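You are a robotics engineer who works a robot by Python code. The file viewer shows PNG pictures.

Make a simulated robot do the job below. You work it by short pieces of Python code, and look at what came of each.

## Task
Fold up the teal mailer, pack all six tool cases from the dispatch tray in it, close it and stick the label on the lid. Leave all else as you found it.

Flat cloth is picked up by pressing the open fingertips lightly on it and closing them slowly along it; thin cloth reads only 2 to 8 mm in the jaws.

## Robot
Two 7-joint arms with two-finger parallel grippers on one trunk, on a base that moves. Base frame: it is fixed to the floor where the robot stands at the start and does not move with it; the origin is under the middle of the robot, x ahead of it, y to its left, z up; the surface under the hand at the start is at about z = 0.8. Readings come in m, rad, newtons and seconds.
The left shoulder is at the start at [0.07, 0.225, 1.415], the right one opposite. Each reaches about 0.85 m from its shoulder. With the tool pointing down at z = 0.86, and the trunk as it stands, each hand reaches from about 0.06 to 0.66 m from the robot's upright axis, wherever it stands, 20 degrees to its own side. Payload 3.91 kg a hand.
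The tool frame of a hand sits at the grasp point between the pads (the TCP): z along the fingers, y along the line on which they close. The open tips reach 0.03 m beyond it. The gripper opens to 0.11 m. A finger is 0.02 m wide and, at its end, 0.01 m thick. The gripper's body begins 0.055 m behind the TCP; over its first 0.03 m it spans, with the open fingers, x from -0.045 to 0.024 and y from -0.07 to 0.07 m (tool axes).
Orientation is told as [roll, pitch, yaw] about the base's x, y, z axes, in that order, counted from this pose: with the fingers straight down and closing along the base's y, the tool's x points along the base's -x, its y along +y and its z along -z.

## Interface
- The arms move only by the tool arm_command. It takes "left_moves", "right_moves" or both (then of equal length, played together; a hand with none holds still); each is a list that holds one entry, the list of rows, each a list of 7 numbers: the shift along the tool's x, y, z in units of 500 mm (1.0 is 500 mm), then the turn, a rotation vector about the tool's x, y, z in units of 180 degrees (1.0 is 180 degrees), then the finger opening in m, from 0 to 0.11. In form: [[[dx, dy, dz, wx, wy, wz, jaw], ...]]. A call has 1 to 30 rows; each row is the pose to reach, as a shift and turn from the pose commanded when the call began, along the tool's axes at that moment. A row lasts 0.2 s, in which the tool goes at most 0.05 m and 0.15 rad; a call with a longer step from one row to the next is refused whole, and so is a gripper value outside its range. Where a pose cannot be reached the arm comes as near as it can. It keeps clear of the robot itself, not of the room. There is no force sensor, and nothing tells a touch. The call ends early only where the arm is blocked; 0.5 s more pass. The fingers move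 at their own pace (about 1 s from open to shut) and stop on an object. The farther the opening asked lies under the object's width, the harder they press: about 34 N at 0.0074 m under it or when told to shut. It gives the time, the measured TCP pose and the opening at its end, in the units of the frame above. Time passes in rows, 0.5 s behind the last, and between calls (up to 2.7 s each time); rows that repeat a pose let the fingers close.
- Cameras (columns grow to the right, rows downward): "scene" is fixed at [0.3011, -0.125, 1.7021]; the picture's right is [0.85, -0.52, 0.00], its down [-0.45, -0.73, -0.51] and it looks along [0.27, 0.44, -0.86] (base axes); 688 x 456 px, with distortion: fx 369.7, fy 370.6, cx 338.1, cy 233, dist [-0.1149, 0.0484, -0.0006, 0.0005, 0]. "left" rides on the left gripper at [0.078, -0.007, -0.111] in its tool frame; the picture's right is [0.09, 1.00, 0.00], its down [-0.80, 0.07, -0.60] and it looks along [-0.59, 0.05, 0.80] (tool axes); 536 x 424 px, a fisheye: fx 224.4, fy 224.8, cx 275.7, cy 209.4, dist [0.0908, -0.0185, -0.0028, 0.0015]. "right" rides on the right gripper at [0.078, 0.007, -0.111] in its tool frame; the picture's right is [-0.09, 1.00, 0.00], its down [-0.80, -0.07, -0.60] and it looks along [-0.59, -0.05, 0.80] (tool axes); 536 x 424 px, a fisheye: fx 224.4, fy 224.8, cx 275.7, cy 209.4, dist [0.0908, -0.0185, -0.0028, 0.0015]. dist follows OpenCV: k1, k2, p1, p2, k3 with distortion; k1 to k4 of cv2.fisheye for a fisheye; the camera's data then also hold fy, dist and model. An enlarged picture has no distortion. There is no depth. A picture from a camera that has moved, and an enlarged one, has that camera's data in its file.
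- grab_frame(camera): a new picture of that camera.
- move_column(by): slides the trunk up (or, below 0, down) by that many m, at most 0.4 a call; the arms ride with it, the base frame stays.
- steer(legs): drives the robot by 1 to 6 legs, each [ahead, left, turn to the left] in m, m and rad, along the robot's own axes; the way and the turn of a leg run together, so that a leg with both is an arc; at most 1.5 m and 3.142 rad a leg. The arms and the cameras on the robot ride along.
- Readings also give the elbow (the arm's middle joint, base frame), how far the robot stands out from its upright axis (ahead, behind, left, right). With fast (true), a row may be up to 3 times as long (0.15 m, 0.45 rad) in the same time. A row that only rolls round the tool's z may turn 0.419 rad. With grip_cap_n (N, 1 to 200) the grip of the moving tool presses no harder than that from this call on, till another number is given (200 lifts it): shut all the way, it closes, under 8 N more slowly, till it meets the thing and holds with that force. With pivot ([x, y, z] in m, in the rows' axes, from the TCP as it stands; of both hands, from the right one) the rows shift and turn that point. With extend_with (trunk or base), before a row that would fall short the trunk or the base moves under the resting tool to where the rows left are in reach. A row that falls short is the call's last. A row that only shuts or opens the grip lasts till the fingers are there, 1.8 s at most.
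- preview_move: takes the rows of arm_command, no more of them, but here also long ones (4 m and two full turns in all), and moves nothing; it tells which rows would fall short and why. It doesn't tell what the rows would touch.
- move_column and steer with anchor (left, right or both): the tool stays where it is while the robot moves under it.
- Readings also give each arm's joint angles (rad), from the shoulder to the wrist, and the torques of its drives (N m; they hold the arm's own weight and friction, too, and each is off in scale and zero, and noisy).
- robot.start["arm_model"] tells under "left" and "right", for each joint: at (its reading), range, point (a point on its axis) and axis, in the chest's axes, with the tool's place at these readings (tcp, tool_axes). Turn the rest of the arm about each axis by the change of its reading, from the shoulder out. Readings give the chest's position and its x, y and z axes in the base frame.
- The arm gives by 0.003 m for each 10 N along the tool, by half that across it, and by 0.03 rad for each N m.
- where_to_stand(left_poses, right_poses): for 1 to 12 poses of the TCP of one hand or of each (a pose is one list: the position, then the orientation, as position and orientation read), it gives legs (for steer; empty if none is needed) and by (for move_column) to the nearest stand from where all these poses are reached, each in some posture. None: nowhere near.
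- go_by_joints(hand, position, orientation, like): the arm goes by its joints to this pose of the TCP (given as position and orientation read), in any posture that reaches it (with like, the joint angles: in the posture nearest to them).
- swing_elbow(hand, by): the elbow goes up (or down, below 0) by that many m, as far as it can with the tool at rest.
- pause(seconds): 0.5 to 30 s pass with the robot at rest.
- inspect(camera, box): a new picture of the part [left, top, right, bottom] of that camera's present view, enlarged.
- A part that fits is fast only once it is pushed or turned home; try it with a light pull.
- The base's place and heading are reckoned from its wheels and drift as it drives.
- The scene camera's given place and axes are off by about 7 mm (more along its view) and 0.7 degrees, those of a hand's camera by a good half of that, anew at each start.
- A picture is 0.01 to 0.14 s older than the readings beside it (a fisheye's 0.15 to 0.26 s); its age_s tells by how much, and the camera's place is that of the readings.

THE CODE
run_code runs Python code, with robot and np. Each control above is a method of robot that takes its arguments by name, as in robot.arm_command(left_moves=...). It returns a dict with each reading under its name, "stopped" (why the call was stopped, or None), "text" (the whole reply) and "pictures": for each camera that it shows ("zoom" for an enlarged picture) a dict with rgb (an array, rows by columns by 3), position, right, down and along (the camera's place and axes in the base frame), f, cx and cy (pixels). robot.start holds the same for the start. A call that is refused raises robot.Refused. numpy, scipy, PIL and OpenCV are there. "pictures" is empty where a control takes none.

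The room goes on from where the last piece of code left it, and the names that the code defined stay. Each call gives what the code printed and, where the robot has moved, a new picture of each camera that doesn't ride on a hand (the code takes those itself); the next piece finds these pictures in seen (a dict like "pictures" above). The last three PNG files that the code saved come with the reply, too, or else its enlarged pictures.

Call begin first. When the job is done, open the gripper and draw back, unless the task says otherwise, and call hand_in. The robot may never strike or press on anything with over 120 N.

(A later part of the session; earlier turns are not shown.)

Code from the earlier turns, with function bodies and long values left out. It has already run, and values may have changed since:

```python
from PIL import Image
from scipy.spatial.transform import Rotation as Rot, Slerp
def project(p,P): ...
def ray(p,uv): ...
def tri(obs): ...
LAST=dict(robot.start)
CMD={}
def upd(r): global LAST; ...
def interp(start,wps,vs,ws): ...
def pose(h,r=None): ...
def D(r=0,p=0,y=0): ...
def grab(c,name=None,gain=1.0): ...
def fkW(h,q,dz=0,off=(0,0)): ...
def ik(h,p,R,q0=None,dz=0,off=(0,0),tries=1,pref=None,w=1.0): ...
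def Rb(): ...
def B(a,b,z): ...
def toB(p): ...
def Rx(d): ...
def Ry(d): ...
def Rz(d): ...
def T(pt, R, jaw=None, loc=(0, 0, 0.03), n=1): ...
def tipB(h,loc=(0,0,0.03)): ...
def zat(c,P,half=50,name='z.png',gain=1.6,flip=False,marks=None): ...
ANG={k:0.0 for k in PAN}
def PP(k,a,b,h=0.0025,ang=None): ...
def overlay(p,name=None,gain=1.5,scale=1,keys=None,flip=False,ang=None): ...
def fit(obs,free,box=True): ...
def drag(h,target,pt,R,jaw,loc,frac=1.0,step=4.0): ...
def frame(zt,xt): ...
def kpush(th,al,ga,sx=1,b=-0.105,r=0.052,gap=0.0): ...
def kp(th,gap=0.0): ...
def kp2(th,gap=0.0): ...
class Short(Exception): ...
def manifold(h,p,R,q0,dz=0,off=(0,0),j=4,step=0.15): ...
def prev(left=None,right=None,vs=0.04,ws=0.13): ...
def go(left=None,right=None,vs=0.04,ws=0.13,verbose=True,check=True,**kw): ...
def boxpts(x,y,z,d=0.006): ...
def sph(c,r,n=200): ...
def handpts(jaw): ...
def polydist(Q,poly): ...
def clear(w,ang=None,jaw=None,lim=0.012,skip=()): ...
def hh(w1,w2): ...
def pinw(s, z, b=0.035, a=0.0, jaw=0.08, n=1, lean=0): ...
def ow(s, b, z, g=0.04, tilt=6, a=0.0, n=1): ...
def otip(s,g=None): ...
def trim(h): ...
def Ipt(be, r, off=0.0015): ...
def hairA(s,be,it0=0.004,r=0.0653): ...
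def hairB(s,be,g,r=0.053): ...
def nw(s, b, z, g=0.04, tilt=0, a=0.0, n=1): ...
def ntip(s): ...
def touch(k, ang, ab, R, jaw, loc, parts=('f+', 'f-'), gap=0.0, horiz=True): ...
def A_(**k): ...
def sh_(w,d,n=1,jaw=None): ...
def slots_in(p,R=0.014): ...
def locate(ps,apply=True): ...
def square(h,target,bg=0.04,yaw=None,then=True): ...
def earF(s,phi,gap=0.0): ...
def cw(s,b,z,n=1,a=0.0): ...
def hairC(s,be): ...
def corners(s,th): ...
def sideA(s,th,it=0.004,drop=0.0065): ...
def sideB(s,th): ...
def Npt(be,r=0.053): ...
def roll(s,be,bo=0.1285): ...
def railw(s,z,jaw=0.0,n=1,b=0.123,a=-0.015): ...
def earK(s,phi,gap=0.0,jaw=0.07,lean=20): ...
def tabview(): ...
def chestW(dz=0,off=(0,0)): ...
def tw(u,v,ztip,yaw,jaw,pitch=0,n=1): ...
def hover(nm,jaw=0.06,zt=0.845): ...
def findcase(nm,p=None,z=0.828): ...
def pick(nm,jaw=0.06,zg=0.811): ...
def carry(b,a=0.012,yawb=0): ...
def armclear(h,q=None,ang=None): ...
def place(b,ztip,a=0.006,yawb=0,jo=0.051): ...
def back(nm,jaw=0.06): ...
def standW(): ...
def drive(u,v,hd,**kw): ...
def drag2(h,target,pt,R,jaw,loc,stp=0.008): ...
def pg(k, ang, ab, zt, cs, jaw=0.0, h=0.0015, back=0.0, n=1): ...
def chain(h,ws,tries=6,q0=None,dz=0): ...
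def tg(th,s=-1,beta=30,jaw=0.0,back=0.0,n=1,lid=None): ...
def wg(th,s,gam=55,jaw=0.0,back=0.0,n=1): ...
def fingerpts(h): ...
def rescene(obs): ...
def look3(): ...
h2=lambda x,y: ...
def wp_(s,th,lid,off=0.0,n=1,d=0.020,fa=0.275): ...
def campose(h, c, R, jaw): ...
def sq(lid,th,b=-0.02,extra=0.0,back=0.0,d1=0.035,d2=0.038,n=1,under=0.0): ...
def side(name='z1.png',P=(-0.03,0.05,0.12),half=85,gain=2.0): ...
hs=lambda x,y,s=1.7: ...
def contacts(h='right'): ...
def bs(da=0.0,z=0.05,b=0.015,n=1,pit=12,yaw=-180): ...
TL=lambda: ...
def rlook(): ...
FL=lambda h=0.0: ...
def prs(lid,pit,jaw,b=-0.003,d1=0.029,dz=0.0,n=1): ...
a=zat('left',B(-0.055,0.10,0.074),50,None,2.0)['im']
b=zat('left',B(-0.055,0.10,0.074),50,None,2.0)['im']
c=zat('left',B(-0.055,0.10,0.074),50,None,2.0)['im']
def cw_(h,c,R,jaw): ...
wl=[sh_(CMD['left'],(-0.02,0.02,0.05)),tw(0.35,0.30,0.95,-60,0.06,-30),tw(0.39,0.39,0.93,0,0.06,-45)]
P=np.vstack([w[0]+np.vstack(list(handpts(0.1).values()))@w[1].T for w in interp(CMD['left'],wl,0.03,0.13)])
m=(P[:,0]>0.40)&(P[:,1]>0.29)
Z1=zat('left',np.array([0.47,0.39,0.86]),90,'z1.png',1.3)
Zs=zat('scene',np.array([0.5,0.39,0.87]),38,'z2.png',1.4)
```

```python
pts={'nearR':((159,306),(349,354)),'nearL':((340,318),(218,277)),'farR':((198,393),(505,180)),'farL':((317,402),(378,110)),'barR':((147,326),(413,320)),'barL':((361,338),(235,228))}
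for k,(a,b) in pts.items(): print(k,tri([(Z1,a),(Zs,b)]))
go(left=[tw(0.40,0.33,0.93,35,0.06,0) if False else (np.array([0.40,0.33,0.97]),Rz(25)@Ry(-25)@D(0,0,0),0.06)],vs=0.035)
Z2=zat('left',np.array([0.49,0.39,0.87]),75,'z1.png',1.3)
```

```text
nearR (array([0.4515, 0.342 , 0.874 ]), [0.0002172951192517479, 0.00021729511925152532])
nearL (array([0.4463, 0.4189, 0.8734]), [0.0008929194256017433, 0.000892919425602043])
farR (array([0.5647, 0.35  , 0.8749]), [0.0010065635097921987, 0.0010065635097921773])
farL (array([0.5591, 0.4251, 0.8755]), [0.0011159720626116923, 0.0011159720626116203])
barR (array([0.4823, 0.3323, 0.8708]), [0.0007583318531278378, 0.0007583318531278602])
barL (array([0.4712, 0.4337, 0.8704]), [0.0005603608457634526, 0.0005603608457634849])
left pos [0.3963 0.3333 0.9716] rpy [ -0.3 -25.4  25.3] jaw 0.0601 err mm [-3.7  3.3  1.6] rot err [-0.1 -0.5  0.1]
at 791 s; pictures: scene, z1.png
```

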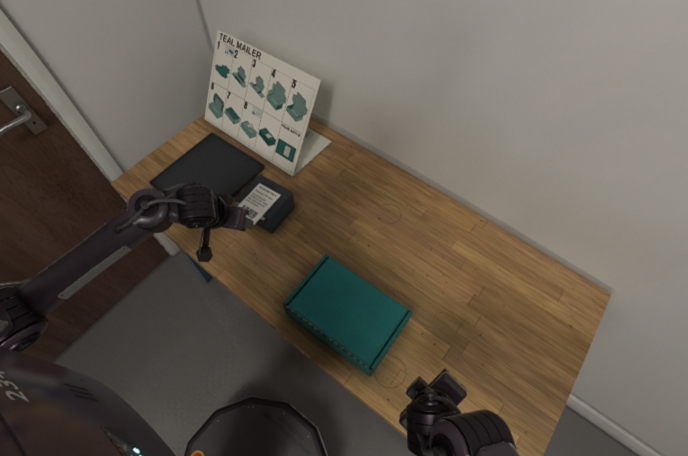

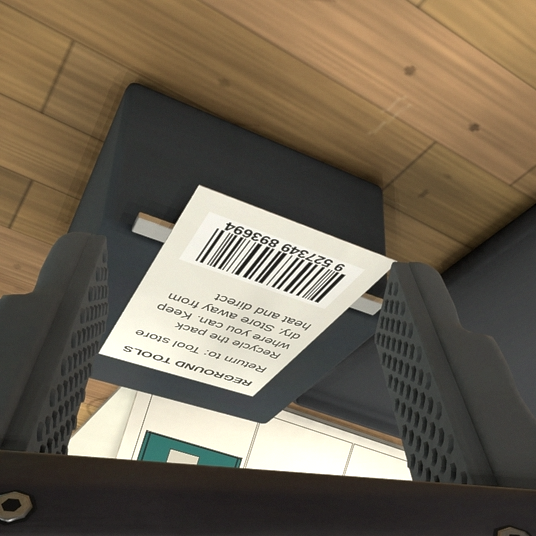

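```python
p2={'nearR':(199,185),'nearL':(394,260),'farR':(99,353),'farL':(253,396)}
LC={}
for k in p2:
    X,e=tri([(Z1,pts[k][0]),(Zs,pts[k][1]),(Z2,p2[k])]); LC[k]=X; print(k,X.round(4),np.round(e,4),tri([(Z1,pts[k][0]),(Z2,p2[k])])[0].round(4))
LN=(LC['nearR']+LC['nearL'])/2; LF=(LC['farR']+LC['farL'])/2; d=LF-LN; w_=(LC['nearL']+LC['farL']-LC['nearR']-LC['farR'])/2
LH=np.degrees((np.arctan2(d[1],d[0])+np.arctan2(-w_[0],w_[1]))/2); print(LN,LH,np.linalg.norm(d),np.linalg.norm(w_))
def lgR(az,tilt,cs=1):   # tool axes in the label frame (x along label, z up)
    z=np.array([np.cos(np.radians(az)),np.sin(np.radians(az)),0]); return Ry(tilt)@frame(z,cs*np.cross([0,0,1.],z))
for az in (0,-20,-35):
  for cs in (1,-1):
    R1=Rz(LH)@lgR(az,10,cs); p1=LN+Rz(LH)@np.array([0.018,0,0])-R1[:,2]*0.03
    w2=T((-0.04,-0.02,0.09),lgR(az,14,cs),0.0)
    q1,e1,f1=ik('left',p1,R1,tries=5); q2,e2,f2=ik('left',w2[0],w2[1],q0=q1)
    print(az,cs,q1.round(2),round(e1,4),q2.round(2),round(e2,4),round(f2,3),fkW('left',q2)[2][[3,4]].round(2).tolist())
```

```text
nearR [0.4515 0.342  0.874 ] [0.0002 0.0003 0.0002] [0.4518 0.3421 0.874 ]
nearL [0.4466 0.4189 0.8734] [0.0009 0.0009 0.0004] [0.4478 0.4197 0.8729]
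farR [0.5649 0.3498 0.8754] [0.001  0.0012 0.0008] [0.5681 0.3504 0.8744]
farL [0.5589 0.4253 0.876 ] [0.0007 0.0016 0.0009] [0.5596 0.4262 0.8762]
[0.4491 0.3804 0.8737] 3.853842470834325 0.11311164940702303 0.07636511465136055
0 1 [-0.17  0.28 -0.05  1.13  0.14  0.41 -1.22] 0.0 [ 0.26  0.   -1.68  0.91  1.34 -0.47 -0.83] 0.0034 0.008 [[0.07, 0.23, 1.13], [0.09, 0.02, 0.94]]
0 -1 [-0.17  0.24  0.02  1.13  0.07  0.42  1.85] 0.0 [ 0.26  0.   -1.68  0.91  1.34 -0.47  2.32] 0.0034 0.008 [[0.07, 0.23, 1.13], [0.09, 0.02, 0.94]]
-20 1 [ 0.93  0.08  2.52  0.94  0.31 -1.52  1.87] 0.0 [ 0.5   0.    2.52  0.33  1.42 -1.55  0.55] 0.1392 0.411 [[0.12, 0.26, 1.15], [0.21, 0.3, 0.88]]
-20 -1 [ 0.93  0.08  2.52  0.94  0.31 -1.52 -1.28] 0.0 [ 0.5   0.    2.52  0.33  1.42 -1.55 -2.59] 0.1392 0.411 [[0.12, 0.26, 1.15], [0.21, 0.3, 0.88]]
-35 1 [ 0.76  0.15  2.28  0.66  0.08 -1.57  2.23] 0.0 [ 0.5   0.    2.52  0.08  0.81 -1.2   1.26] 0.0966 0.304 [[0.12, 0.26, 1.15], [0.26, 0.26, 0.89]]
-35 -1 [ 0.76  0.14  2.29  0.66  0.01 -1.58 -0.85] 0.0 [ 0.5   0.    2.52  0.08  0.81 -1.2  -1.88] 0.0966 0.304 [[0.12, 0.26, 1.15], [0.26, 0.26, 0.89]]
at 791 s; pictures: none, as the robot has not moved
```

```python
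q00=np.array([-0.17,0.28,-0.05,1.13,0.14,0.41,-1.22])
for st in (None,(-0.10,-0.08,0,1.42),(-0.12,-0.13,0,1.42)):
    OVR=st
    for az in (0,-15,-30):
        w2=T((-0.04,-0.02,0.09),lgR(az,14,1),0.0); q2,e2,f2=ik('left',w2[0],w2[1],q0=q00,pref=q00,w=0.3)
        print(st,az,q2.round(2),round(e2,4),round(f2,3),fkW('left',q2)[2][[3,4]].round(2).tolist())
    for pit,lean in ((10,0),(20,15),(20,30)):
        w=T((0.04,-0.02,0.074),Rx(lean)@Ry(-pit)@D(0,0,90),0.0); q,e,f=ik('right',w[0],w[1],q0=[1.4,0.3,-1.9,1.3,-1.0,-0.2,1.2],pref=np.array([1.0,0.4,-1.5,1.3,-0.5,-0.4,1.2]),w=0.3); print('   right',pit,lean,q.round(2),round(e,4))
OVR=None
for az in (-15,-30):
    R1=Rz(LH)@lgR(az,10,1); p1=LN+Rz(LH)@np.array([0.018,0,0])-R1[:,2]*0.03; print(az,ik('left',p1,R1,q0=q00,pref=q00,w=0.3))
```

```text
None 0 [ 0.26  0.   -1.68  0.91  1.34 -0.48 -0.83] 0.0034 0.008 [[0.07, 0.23, 1.13], [0.09, 0.02, 0.94]]
None -15 [-0.25  0.   -0.7   1.29  0.49  0.26 -1.43] 0.0 0.0 [[-0.06, 0.24, 1.12], [0.11, 0.06, 0.98]]
None -30 [-0.23  0.14 -0.63  1.35  0.14  0.28 -1.4 ] 0.0 0.0 [[-0.06, 0.28, 1.12], [0.13, 0.13, 0.97]]
   right 10 0 [ 1.15  0.11 -1.8   0.98 -0.99 -0.33  0.81] 0.0
   right 20 15 [ 1.14  0.38 -1.9   1.3  -0.55 -0.35  0.8 ] 0.0
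   right 20 30 [ 0.96  0.53 -1.69  1.31 -0.4  -0.16  0.59] 0.0
(-0.1, -0.08, 0, 1.42) 0 [-0.25  0.02 -0.61  1.3   0.64  0.22 -1.39] 0.0 0.0 [[-0.09, 0.14, 1.13], [0.1, -0.02, 0.98]]
(-0.1, -0.08, 0, 1.42) -15 [-0.32  0.1  -0.42  1.4   0.18  0.26 -1.45] 0.0 0.0 [[-0.11, 0.17, 1.13], [0.11, 0.06, 0.98]]
(-0.1, -0.08, 0, 1.42) -30 [-0.2   0.36 -0.56  1.38  0.07  0.32 -1.22] 0.0 0.0 [[-0.07, 0.24, 1.14], [0.13, 0.13, 0.97]]
   right 10 0 [ 0.86  0.   -1.22  0.85 -0.95 -0.78  0.37] 0.0354
   right 20 15 [ 0.96  0.08 -1.57  0.94 -0.66 -0.46  0.58] 0.0
   right 20 30 [ 0.89  0.22 -1.55  1.02 -0.47 -0.23  0.53] 0.0
(-0.12, -0.13, 0, 1.42) 0 [-0.29  0.01 -0.39  1.36  0.41  0.24 -1.48] 0.0 0.0 [[-0.12, 0.09, 1.13], [0.1, -0.01, 0.98]]
(-0.12, -0.13, 0, 1.42) -15 [-0.28  0.2  -0.38  1.4   0.14  0.25 -1.36] 0.0 0.0 [[-0.12, 0.15, 1.13], [0.11, 0.06, 0.98]]
(-0.12, -0.13, 0, 1.42) -30 [-0.15  0.44 -0.54  1.34  0.04  0.37 -1.13] 0.0 0.0 [[-0.08, 0.21, 1.15], [0.13, 0.12, 0.98]]
   right 10 0 [ 0.87  0.   -1.26  0.89 -0.89 -0.75  0.39] 0.0699
   right 20 15 [ 0.86  0.   -1.36  0.86 -0.62 -0.56  0.36] 0.023
   right 20 30 [ 0.89  0.01 -1.47  0.75 -0.5  -0.21  0.45] 0.0
-15 (array([-0.1032,  0.5021, -0.2503,  1.0185,  0.0709,  0.5789, -1.0129]), np.float64(5.344529776417958e-08), np.float64(2.639381083535019e-07))
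-30 (array([ 0.0941,  0.6397, -0.5506,  0.7842,  0.0692,  0.8538, -0.8242]), np.float64(1.0874048947110061e-07), np.float64(4.858593324262641e-07))
at 791 s; pictures: none, as the robot has not moved
```

```python
AZ=-25; GD=0.018
def lg(back=0.0,jaw=0.03,tilt=10,d=(0,0,0),n=1):
    R=Rz(LH)@lgR(AZ,tilt,1); hz=Rz(LH+AZ)@np.array([1.,0,0])
    return (LN+Rz(LH)@(np.array([GD,0,0])+np.array(d,float))-hz*back-R[:,2]*0.03,R,jaw,n)
wl=[(np.array([0.36,0.40,0.96]),Rz(LH)@lgR(-10,35,1)@Rot.from_rotvec([0,0,0]).as_matrix(),0.03),lg(0.06,d=(0,0,0.04),tilt=14),lg(0.05)]
path=interp(CMD['left'],wl,0.03,0.13)
P=np.vstack([w[0]+np.vstack(list(handpts(0.06).values()))@w[1].T for w in path]); m=(P[:,0]>0.43)&(P[:,1]>0.30); print('lowest near dispenser',P[m,2].min() if m.any() else None,'lowest over table',P[P[:,0]>0.28,2].min())
print(prev(left=wl+[lg(0)]))
go(left=wl,vs=0.03); print(LAST['left_joint angles'])
pl=grab('left','l.png',1.3)
Z3=zat('left',LN+[0.01,0,0],80,'z1.png',1.3,marks=np.array(list(LC.values())))
```

```text
lowest near dispenser 0.9090953929285074 lowest over table 0.816399005261267
(True, 'every row is in reach', 24)
left pos [0.3908 0.414  0.8792] rpy [  81.    -4.4 -110.9] jaw 0.0301 err mm [-2.   3.4  0.8] rot err [-0.2 -0.  -0. ]
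[-0.009, 0.764, -0.852, 0.906, 0.653, 0.703, -0.396]
at 796 s; pictures: scene, l.png, z1.png
```

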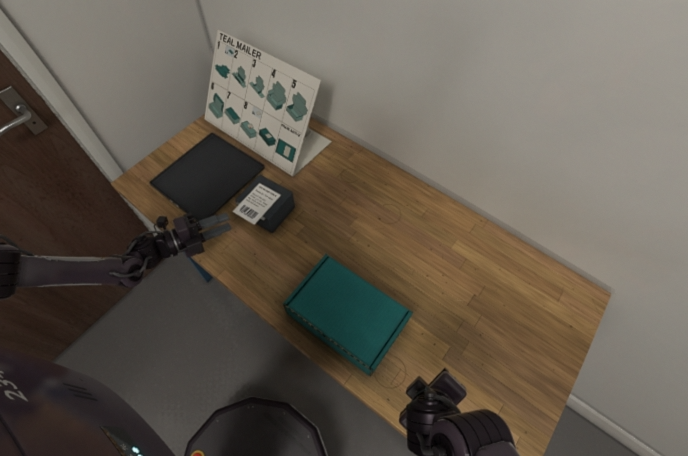

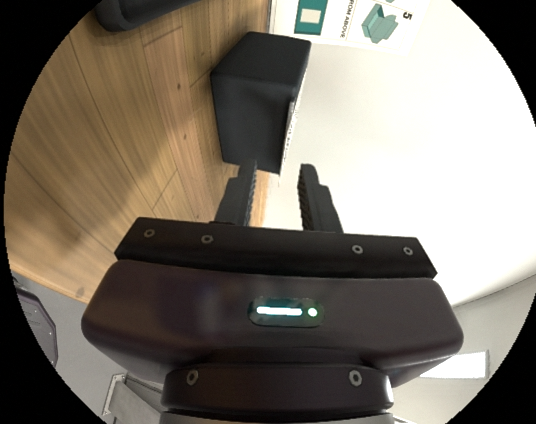

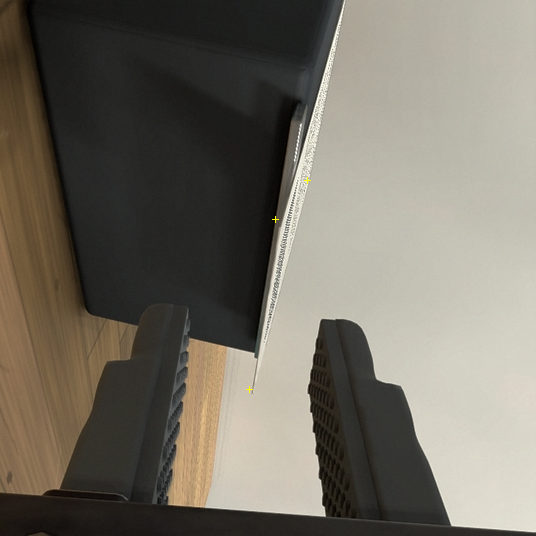

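```python
trim('left'); LN[2]+=0.0005
go(left=[lg(0.02),lg(0.0,n=2)],vs=0.015)
def llook(g=1.4):
    Z=zat('left',pose('left')[0]+pose('left')[1][:,2]*0.04,85,'z1.png',g)
    Zs=zat('scene',pose('left')[0]+[0.06,0,0],42,'z2.png',1.4); return Z,Zs
Z3,Zs=llook()
```

```text
left pos [0.4407 0.3921 0.8791] rpy [  81.1   -4.3 -110.9] jaw 0.0301 err mm [ 1.3 -0.4  0.2] rot err [-0.1 -0.1 -0.1]
at 797 s; pictures: scene, z1.png, z2.png
```

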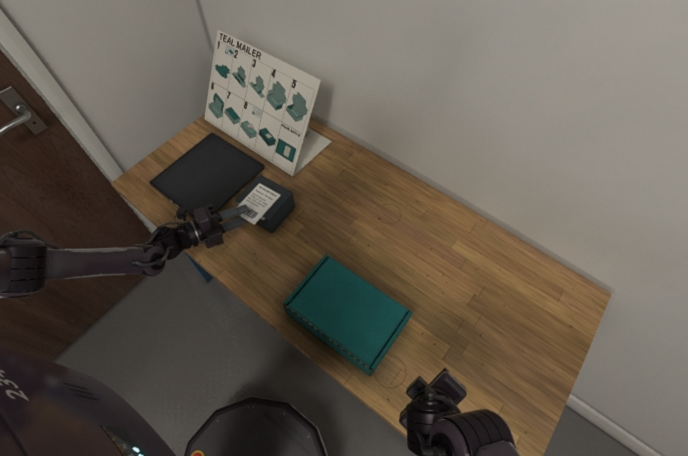

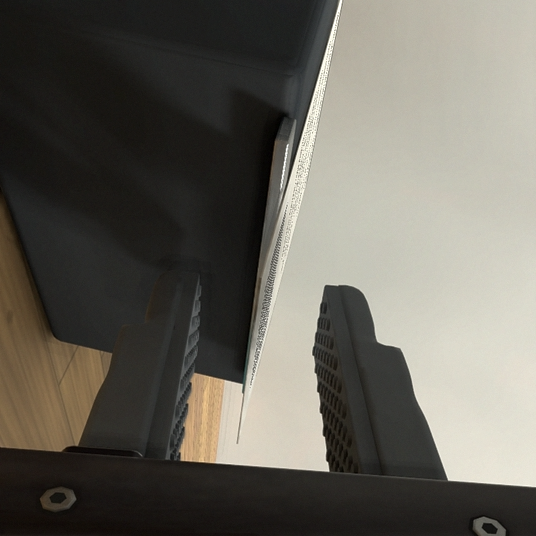

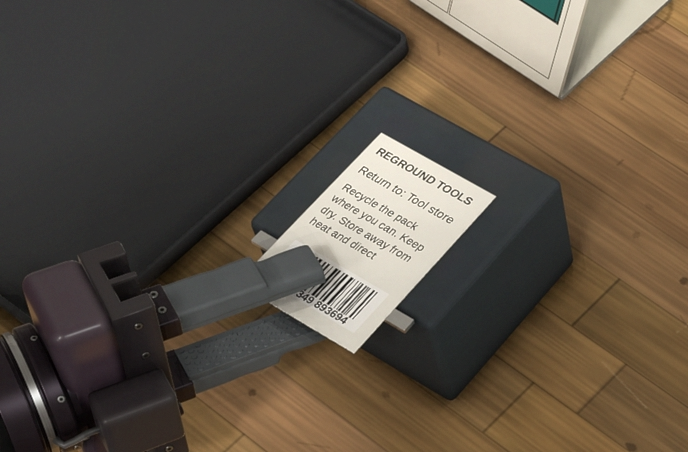

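```python
GD=0.014
go(left=[lg(0.0,n=2),lg(0.0,jaw=0.012,n=3),(None,None,0.0,6)],grip_cap_n=20)
Z3,Zs=llook(); a=Z3['im']
go(left=[lg(0.0,jaw=0.0,d=(-0.0005,0,0.004)),lg(0.0,jaw=0.0,d=(-0.001,0,0.008)),lg(0.0,jaw=0.0,d=(-0.001,0,0.012))])
Z3,Zs=llook(); Image.fromarray(np.hstack([a,Z3['im']])).save('z1.png')
```

```text
left pos [0.4365 0.3919 0.8815] rpy [  82.4   -3.7 -110.8] jaw 0.0008 err mm [ 1.  -0.3  2.6] rot err [-0.  -1.6  0.1]
left pos [0.4349 0.3929 0.8928] rpy [  81.9   -4.1 -110.8] jaw 0.0 err mm [0.5 0.8 1.9] rot err [-0.3 -1.   0.1]
at 802 s; pictures: scene, z2.png, z1.png
```

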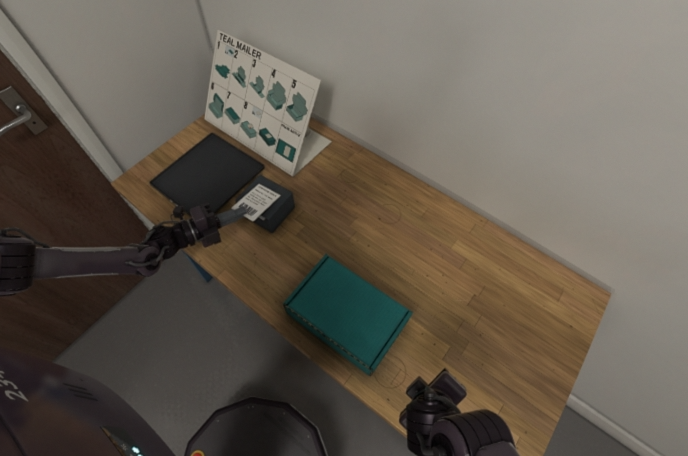

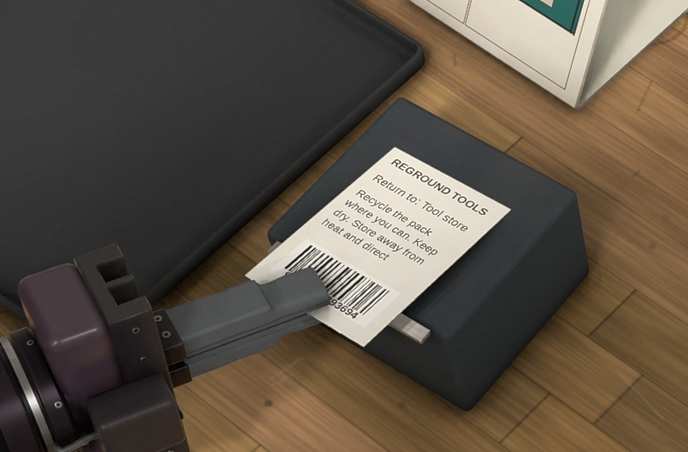

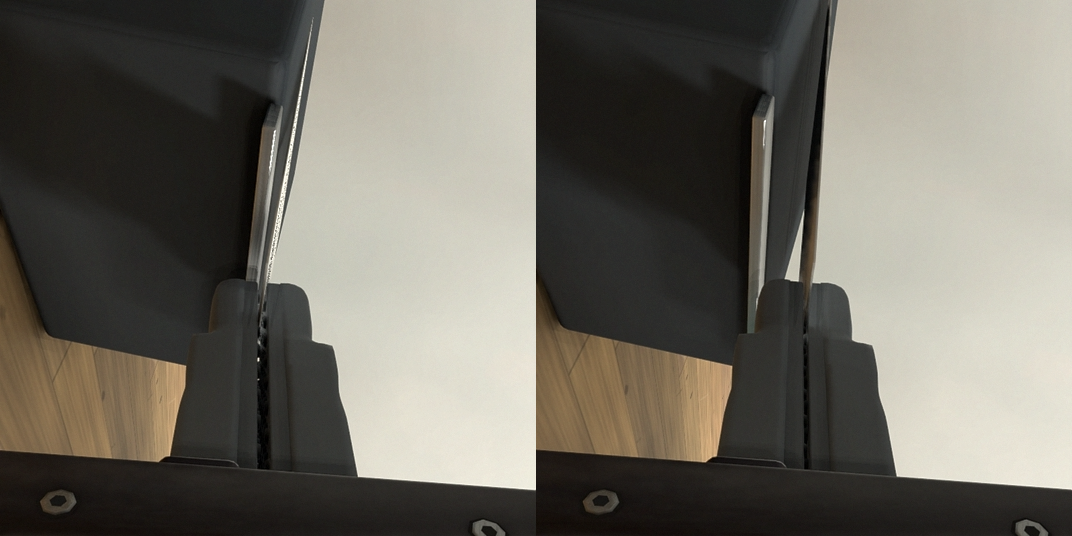

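```python
go(left=[lg(0.0,jaw=0.0,d=(-0.001,0,z)) for z in (0.016,0.020,0.025,0.030,0.038,0.048,0.06)])
Z3,Zs=llook()
Z4=zat('left',pose('left')[0]+pose('left')[1][:,2]*0.03+Rz(LH)@np.array([0.04,0,-0.007]),100,'l.png',1.4)
```

```text
left pos [0.4329 0.3922 0.9402] rpy [  81.1   -4.4 -110.8] jaw 0.0 err mm [-1.5  0.   1.3] rot err [-0.2 -0.1  0.1]
at 804 s; pictures: scene, z1.png, z2.png, l.png
```

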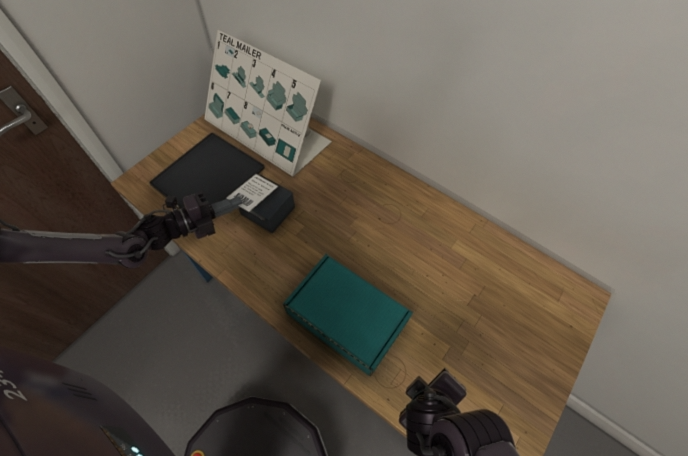

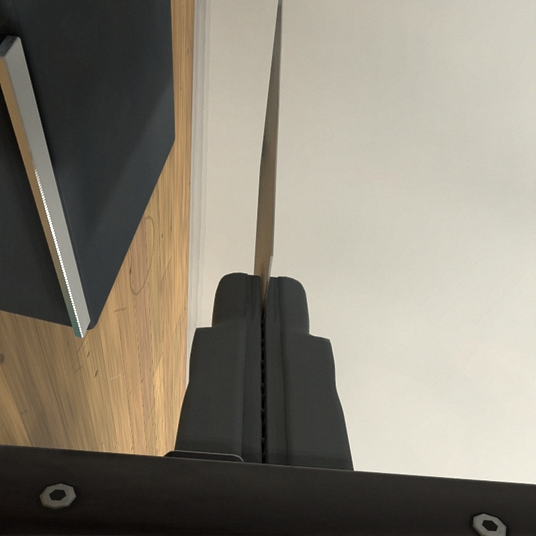

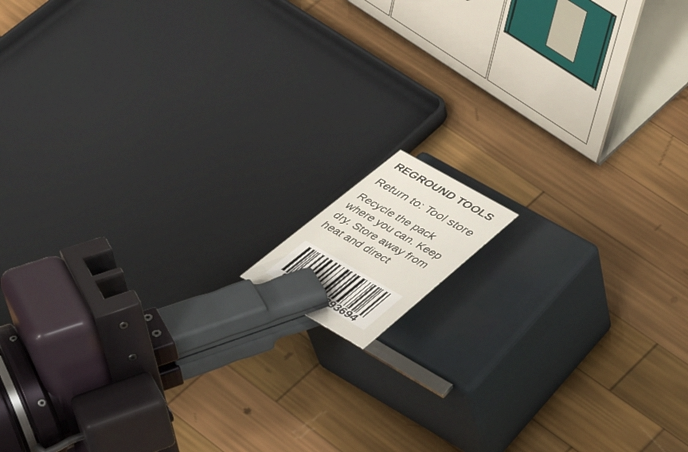

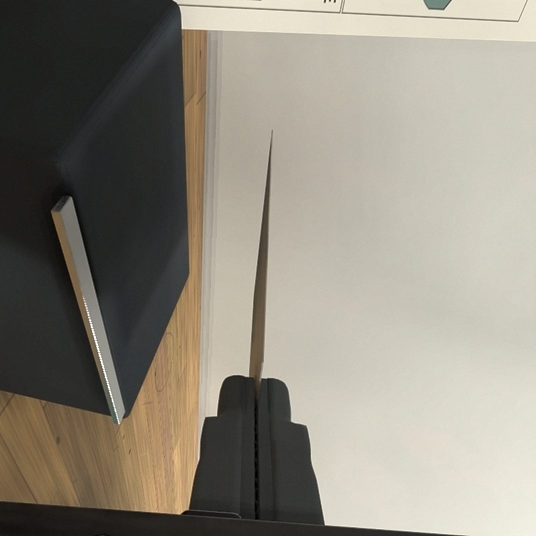

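```python
def lab_in_tool(Z,uvs):
    p,R=pose('left'); n=R[:,1]; out={}
    for k,uv in uvs.items():
        d=ray(Z,uv)[0]; t=((p-Z['position'])@n)/(d@n); out[k]=R.T@(Z['position']+d*t-p)
    return out
LT=lab_in_tool(Zs,{'nearR':(362,348),'nearL':(240,277),'farR':(518,214),'farL':(400,150)})
p,R=pose('left'); Rl=lgR(AZ,0,1)
for k,v in LT.items(): print(k,v.round(4),(Rl@(v-[0,0,0.03])).round(4),project(Z4,p+R@v).round(0))
X,e=tri([(Zs,(400,150)),(Z4,(272,130))]); print((Rl@(R.T@(X-p)-[0,0,0.03])).round(4),e)
```

```text
nearR [-0.041   0.      0.0329] [-0.0148 -0.0384  0.    ] [[249. 488.]]
nearL [0.0267 0.     0.0012] [-0.0148  0.0363  0.    ] [[273. 361.]]
farR [ 0.0057 -0.      0.1364] [ 0.0988 -0.0398 -0.    ] [[258. 295.]]
farL [0.0738 0.     0.1046] [0.0988 0.0354 0.    ] [[278. 134.]]
[ 0.1     0.0364 -0.002 ] [0.00045502112526848456, 0.0004550211252685077]
at 804 s; pictures: none, as the robot has not moved
```

```python
LB=np.array([0.0,-0.02])
def lidz(a): return PP('lid',0.153+(0.082-a),0,0)[2]
def lp(h=0.0,tilt=10,jaw=0.0,back=0.0,n=1,dz=0.0):
    # far edge of the label h above the lid
    R=lgR(AZ,tilt,1); far=np.array([LB[0]+0.0568,LB[1],lidz(0.0568)+h]); tip=far-Ry(tilt)@np.array([0.0988,-0.0016,-0.002])
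    return T(tip-Rz(AZ)@np.array([back,0,0])+[0,0,dz],R,jaw,(0,0,0.03),n)
ANG.update(lid=91.5,K=90)
print(lidz(0.057),lidz(-0.057),clear(lp(0),None,0.008,lim=0.02))
wl=[lg(0.0,jaw=0.0,d=(-0.05,-0.05,0.07)),lp(0.05),lp(0.03)]
print(prev(left=wl+[lp(0),lp(0,back=0.06)]))
go(left=wl,vs=0.025); print(LAST['left_joint angles'])
Zs=zat('scene',B(0,0,0.06),72,None); overlay(Zs,'z1.png',1.7,2,keys=['lid','F','SR','SL'])
pl=grab('left'); overlay(pl,'l.png',1.4,2,keys=['lid','F','SR','SL'])
```

```text
0.07284514794852262 0.06986097584142512 f-/F:8 f-/lid:7 f-/tuck:11
(True, 'every row is in reach', 15)
left pos [0.3507 0.0051 0.9282] rpy [  80.8   -4.2 -113.8] jaw 0.0 err mm [-0.4 -0.1  1.5] rot err [0.1 0.1 0.1]
[0.009, 0.328, -1.178, 1.372, 0.744, 0.119, -1.059]
at 809 s; pictures: scene, z1.png, l.png
```

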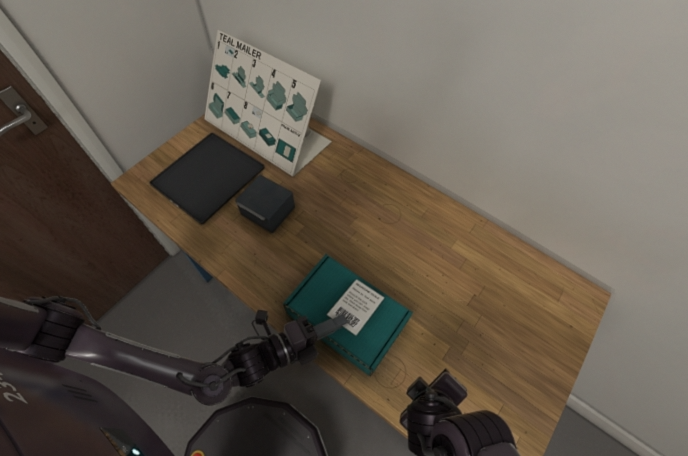

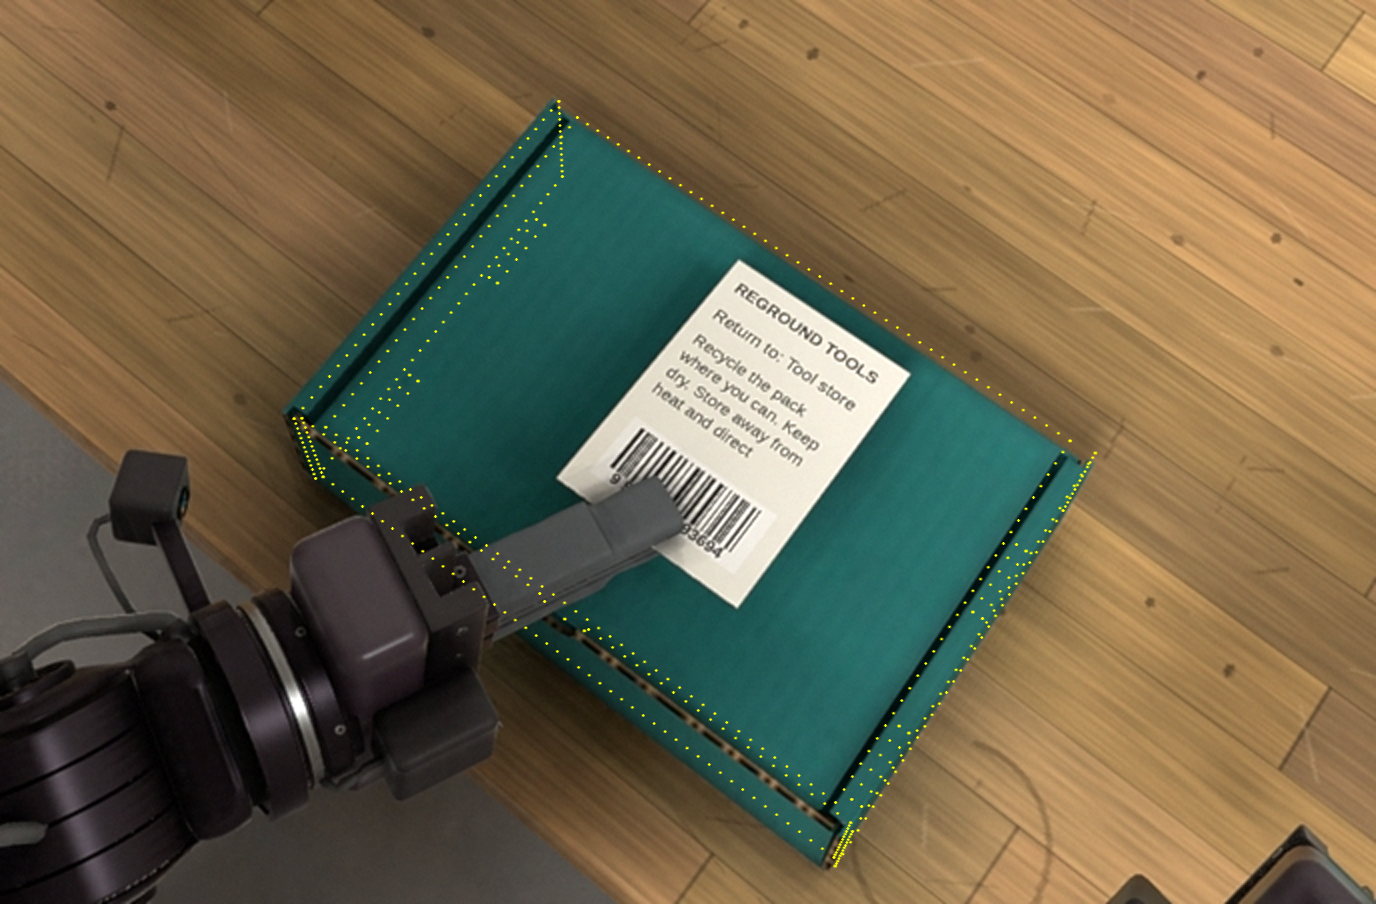

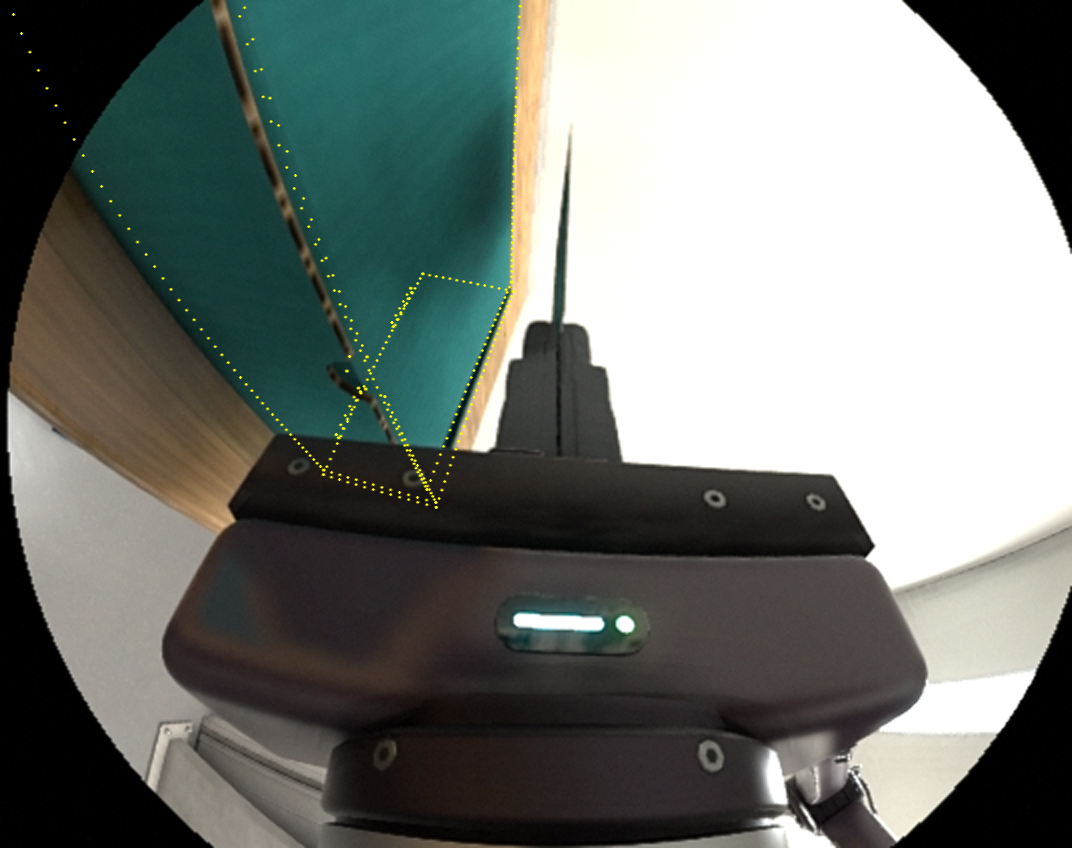

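```python
obs=[(Zs,('SL',0.083,0.199,0),h2(552,99)),(Zs,('SL',-0.083,0.199,0),h2(283,412)),(Zs,('SR',0.083,-0.199,0),h2(1093,461)),(Zs,('SR',-0.083,-0.199,0),h2(849,826)),(Zs,FL(0.0015),h2(370,480)),(Zs,FL(0.0015),h2(760,769)),(Zs,('lid',(0.153,0.09,0),(0.153,-0.09,0)),h2(620,154)),(Zs,('lid',(0.153,0.09,0),(0.153,-0.09,0)),h2(1000,403))]
fit(obs,['F','K']); ANG['lid']=181.5-ANG['K']
LT2=lab_in_tool(Zs,{'nearR':h2(737,607),'nearL':h2(556,477),'farR':h2(910,374),'farL':h2(739,260)})
p,R=pose('left')
for k,v in LT2.items(): print(k,(Rl@(v-[0,0,0.03])).round(4),toB(p+R@v).round(4))
def lidz(a): return float(np.interp(a,[-0.08,0.08],[0.0700,0.0740]))
def pw(a,h,jaw=0.04,b=None,n=1,pit=10):
    return T((a,LB[1] if b is None else b,lidz(a)+h),Ry(-pit)@D(0,0,0),jaw,(0,0,0.03),n)
wr=[T((0.0,-0.17,0.16),Ry(-15)@D(0,0,40),0.04),pw(0.046,0.075)]
path=interp(CMD['right'],wr,0.03,0.13); LW=(CMD['left'][0],CMD['left'][1],0.0)
print(min(hh(w,LW) for w in path),hh(pw(0.046,0.0),lp(0)),hh(pw(0.046,0.0),lp(0,jaw=0.01,back=0.04)),prev(right=wr+[pw(0.046,-0.003)]))
```

```text
BOX 0.4166 0.0136 0.47 {'F': 88.8, 'K': 92.1} res [1.8 0.4 1.8 3.  0.3 0.3 0.5 0.5]
nearR [-0.0163 -0.0375 -0.    ] [-0.0549 -0.058   0.1262]
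nearL [-0.0161  0.0388  0.    ] [-0.0552  0.0183  0.1263]
farR [ 0.0973 -0.0383 -0.    ] [ 0.057  -0.0581  0.1063]
farL [ 0.0977  0.0376 -0.    ] [0.0569 0.0178 0.1063]
57 28 67 (True, 'every row is in reach', 14)
at 809 s; pictures: scene
```

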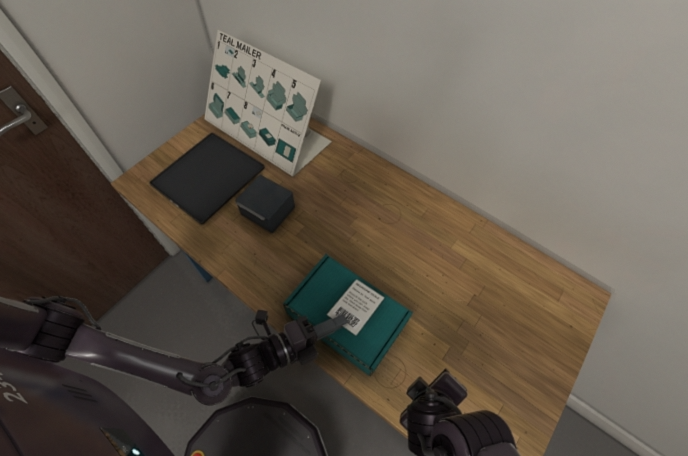

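```python
def lp(h=0.0,tilt=9,jaw=0.0,back=0.0,n=1,dz=0.0):
    R=lgR(AZ,tilt,1); far=np.array([LB[0]+0.0568,LB[1],lidz(0.0568)+h]); tip=far-Ry(tilt)@np.array([0.0975,-0.0002,-0.002])
    return T(tip-Rz(AZ)@np.array([back,0,0])+[0,0,dz],R,jaw,(0,0,0.03),n)
trim('left')
go(left=[lp(0.015,n=2),lp(0.005,n=2)])
go(right=wr,vs=0.03); trim('right'); go(right=[pw(0.046,0.025)],vs=0.02)
Zl=zat('left',B(0.03,-0.02,0.08),70,'z1.png',1.3)
pr=grab('right','r.png',1.4)
print(tipB('left').round(4),tipB('right').round(4))
```

```text
left pos [0.3501 0.0055 0.901 ] rpy [  81.9   -3.8 -114.4] jaw 0.0 err mm [-0.5 -0.4  1.1] rot err [-0.1 -0.  -0.1]
right pos [ 0.4581 -0.0043  0.9779] rpy [ -0.1 -10.2   0.4] jaw 0.0401 err mm [0.6 1.8 0.2] rot err [-0.1 -0.2 -0.1]
right pos [ 0.4577 -0.0076  0.9291] rpy [ -0.1 -10.2   0.4] jaw 0.0401 err mm [ 0.2 -1.5  1.4] rot err [-0.1 -0.2 -0.1]
[-0.0394 -0.0183  0.0959] [ 0.0463 -0.0215  0.0996]
at 815 s; pictures: scene, z1.png, r.png
```

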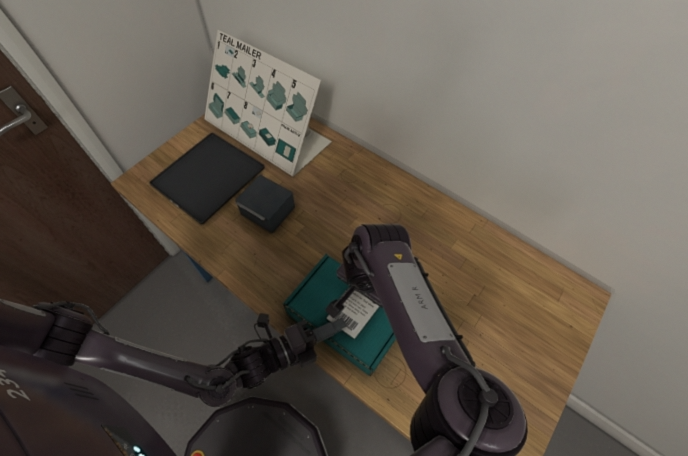

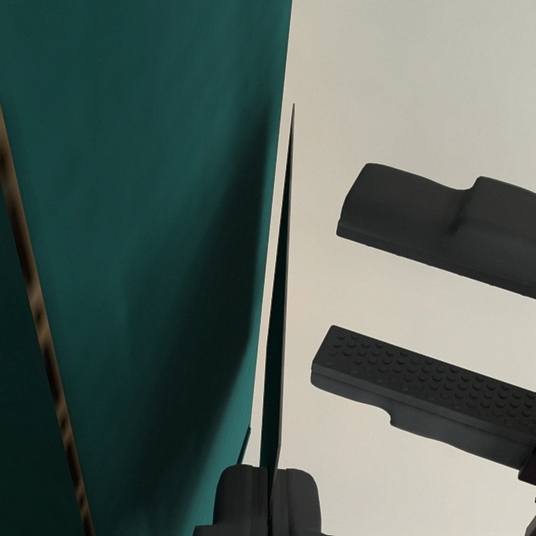

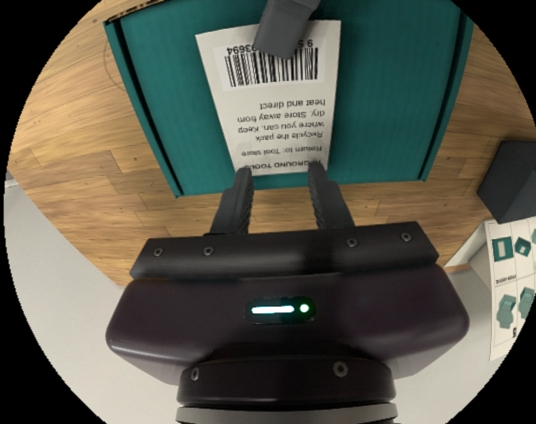

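```python
trim('left')
go(left=[lp(0.002,n=2),lp(-0.001,n=2)])
a=zat('left',B(0.03,-0.02,0.08),70,None,1.5)['im']
trim('right')
go(right=[pw(0.054,0.012,n=2),pw(0.054,0.005,n=2)])
b=zat('left',B(0.03,-0.02,0.08),70,None,1.5)['im']
go(right=[pw(0.054,0.002,n=2),pw(0.054,-0.001,n=2)])
c=zat('left',B(0.03,-0.02,0.08),70,None,1.5)['im']
Image.fromarray(np.hstack([a,b,c])).save('z1.png'); pr=grab('right','r.png',1.4)
print(tipB('left').round(4),tipB('right').round(4))
```

```text
left pos [0.3513 0.0031 0.8923] rpy [  82.2   -3.8 -114. ] jaw 0.0 err mm [ 0.7 -2.8 -1.6] rot err [-0.1 -0.3  0.3]
right pos [ 0.467  -0.0041  0.907 ] rpy [ 0.2 -9.7  0.3] jaw 0.0401 err mm [ 1.5  2.  -0.9] rot err [ 0.2  0.3 -0.1]
right pos [ 0.4669 -0.0038  0.9065] rpy [  0.1 -10.    0.4] jaw 0.0401 err mm [1.4 2.2 4.6] rot err [ 0.1  0.  -0. ]
[-0.0384 -0.0213  0.0884] [ 0.0554 -0.0177  0.077 ]
at 819 s; pictures: scene, z1.png, r.png
```

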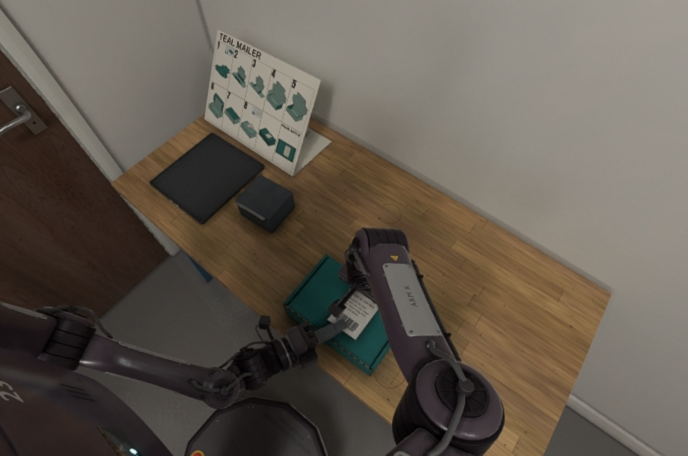

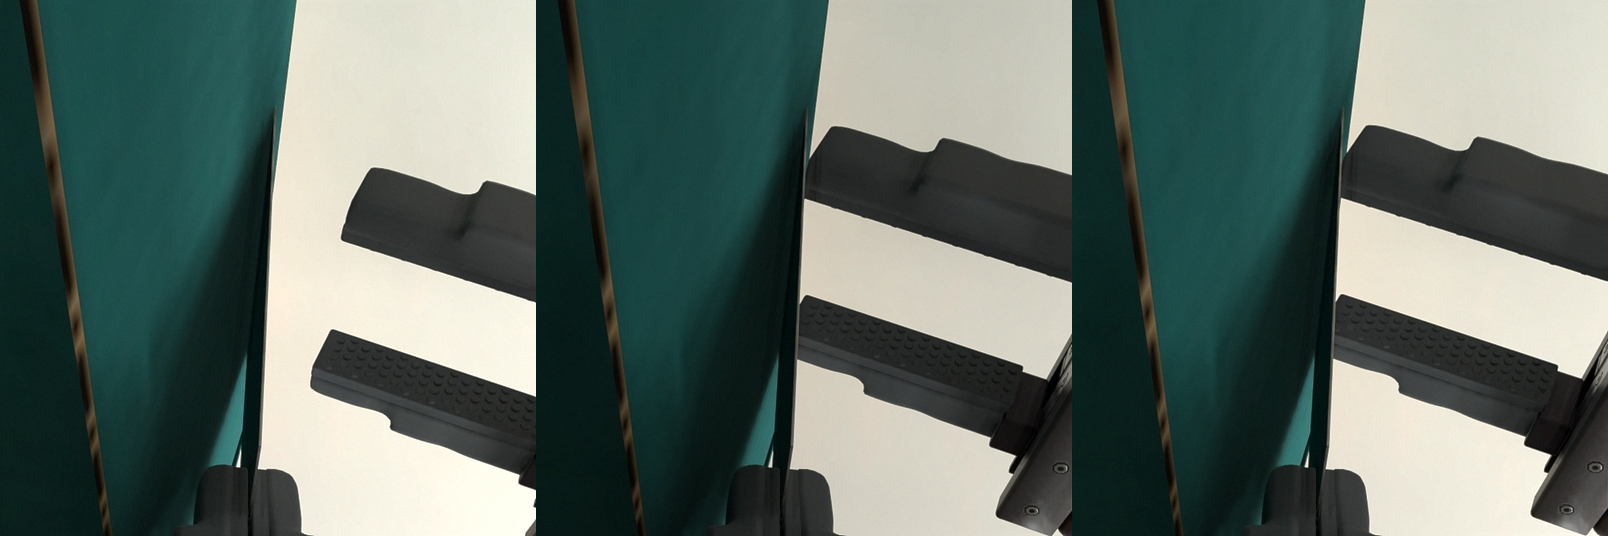

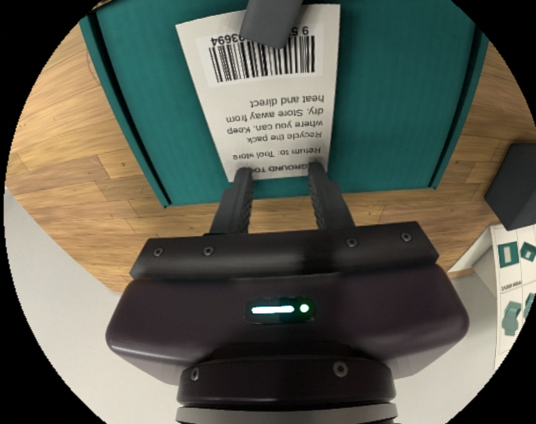

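```python
go(left=[lp(0.0005,jaw=0.006,n=5)])
a=zat('left',B(0.0,-0.02,0.08),70,None,1.5)['im']
go(left=[lp(0.0005,jaw=0.006,back=x) for x in (0.004,0.008,0.012,0.016,0.020,0.025,0.03,0.04)])
b=zat('left',B(0.0,-0.02,0.08),70,None,1.5)['im']
Image.fromarray(np.hstack([a,b])).save('z1.png'); pr=grab('right','r.png',1.4)
```

```text
left pos [0.3501 0.0039 0.8951] rpy [  81.9   -3.7 -113.8] jaw 0.006 err mm [-0.6 -2.  -0.3] rot err [ 0.  -0.1  0.4]
left pos [0.3172 0.0217 0.8944] rpy [  81.9   -3.8 -113.8] jaw 0.006 err mm [ 3.  -0.8 -1. ] rot err [-0.  -0.   0.4]
at 822 s; pictures: scene, z1.png, r.png
```

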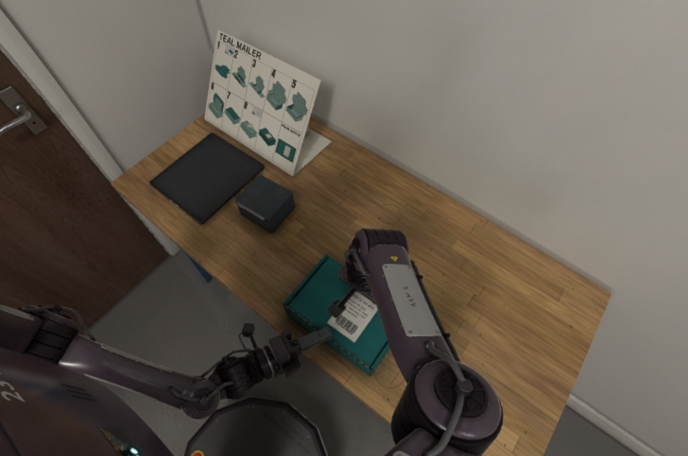

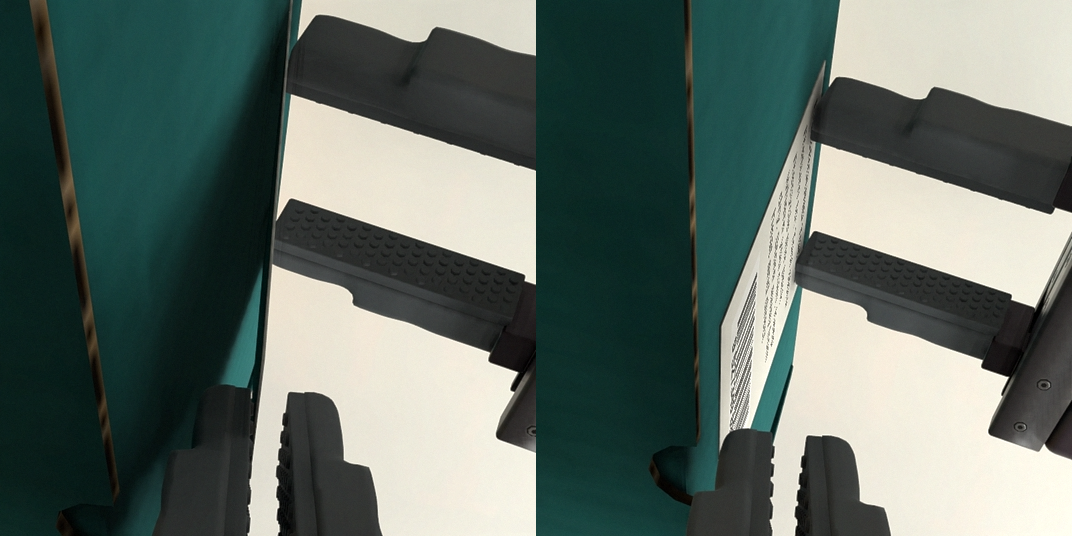

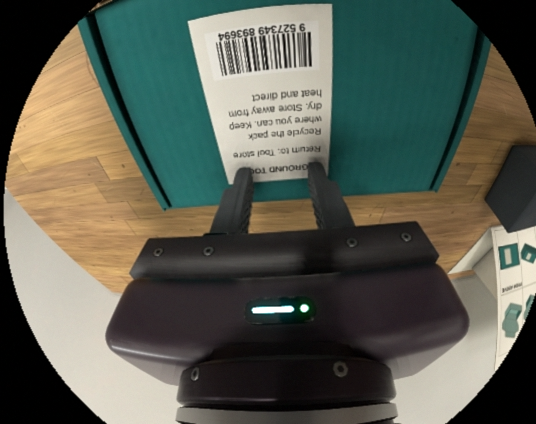

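```python
go(left=[lp(0.01,jaw=0.02,back=0.07),sh_(lp(0.01,jaw=0.05,back=0.09),(0,0.09,0.01))],vs=0.03)
def lidz(a): return float(np.interp(a,[-0.08,0.08],[0.0705,0.0760]))
go(right=[pw(0.054,0.012,n=2),pw(0.045,0.012,pit=0,jaw=0.046,b=-0.022,n=2)]); trim('right')
LW=(CMD['left'][0],CMD['left'][1],0.05); print('hh',hh(pw(-0.045,0,pit=0),LW))
def press(a,jaw,depth=0.004,b=-0.022):
    go(right=[pw(a,0.010,jaw,b,n=3,pit=0)],verbose=False); trim('right')
    go(right=[pw(a,0.003,jaw,b,n=2,pit=0),pw(a,-depth,jaw,b,n=2,pit=0),(None,None,None,3)],verbose=False)
    t=tipB('right'); print('a %.3f jaw %.3f tip'%(a,jaw),t.round(4),'give mm %.1f'%((t[2]-lidz(a)+depth)*1000))
    go(right=[pw(a,0.010,jaw,b,n=2,pit=0)],verbose=False)
for a in (0.044,0.022,0.0,-0.022,-0.044): press(a,0.046)
pr=grab('right','r.png',1.4); Zl=zat('left',B(0.0,-0.02,0.075),70,'z1.png',1.5)
```

```text
left pos [0.2699 0.1301 0.9139] rpy [  82.2   -4.1 -114. ] jaw 0.0504 err mm [ 1.9 -3.2 -1. ] rot err [-0.5 -0.2  0.3]
right pos [ 0.4623 -0.007   0.9152] rpy [0.2 0.3 0.3] jaw 0.046 err mm [ 0.5  1.1 -1.6] rot err [ 0.2  0.3 -0.1]
hh 71
a 0.044 jaw 0.046 tip [ 0.0453 -0.0222  0.072 ] give mm 1.2
a 0.022 jaw 0.046 tip [ 0.0218 -0.0204  0.0739] give mm 3.9
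a 0.000 jaw 0.046 tip [ 0.0001 -0.0211  0.0722] give mm 3.0
a -0.022 jaw 0.046 tip [-0.0238 -0.0218  0.0716] give mm 3.1
a -0.044 jaw 0.046 tip [-0.0419 -0.0206  0.0701] give mm 2.4
at 843 s; pictures: scene, r.png, z1.png
```

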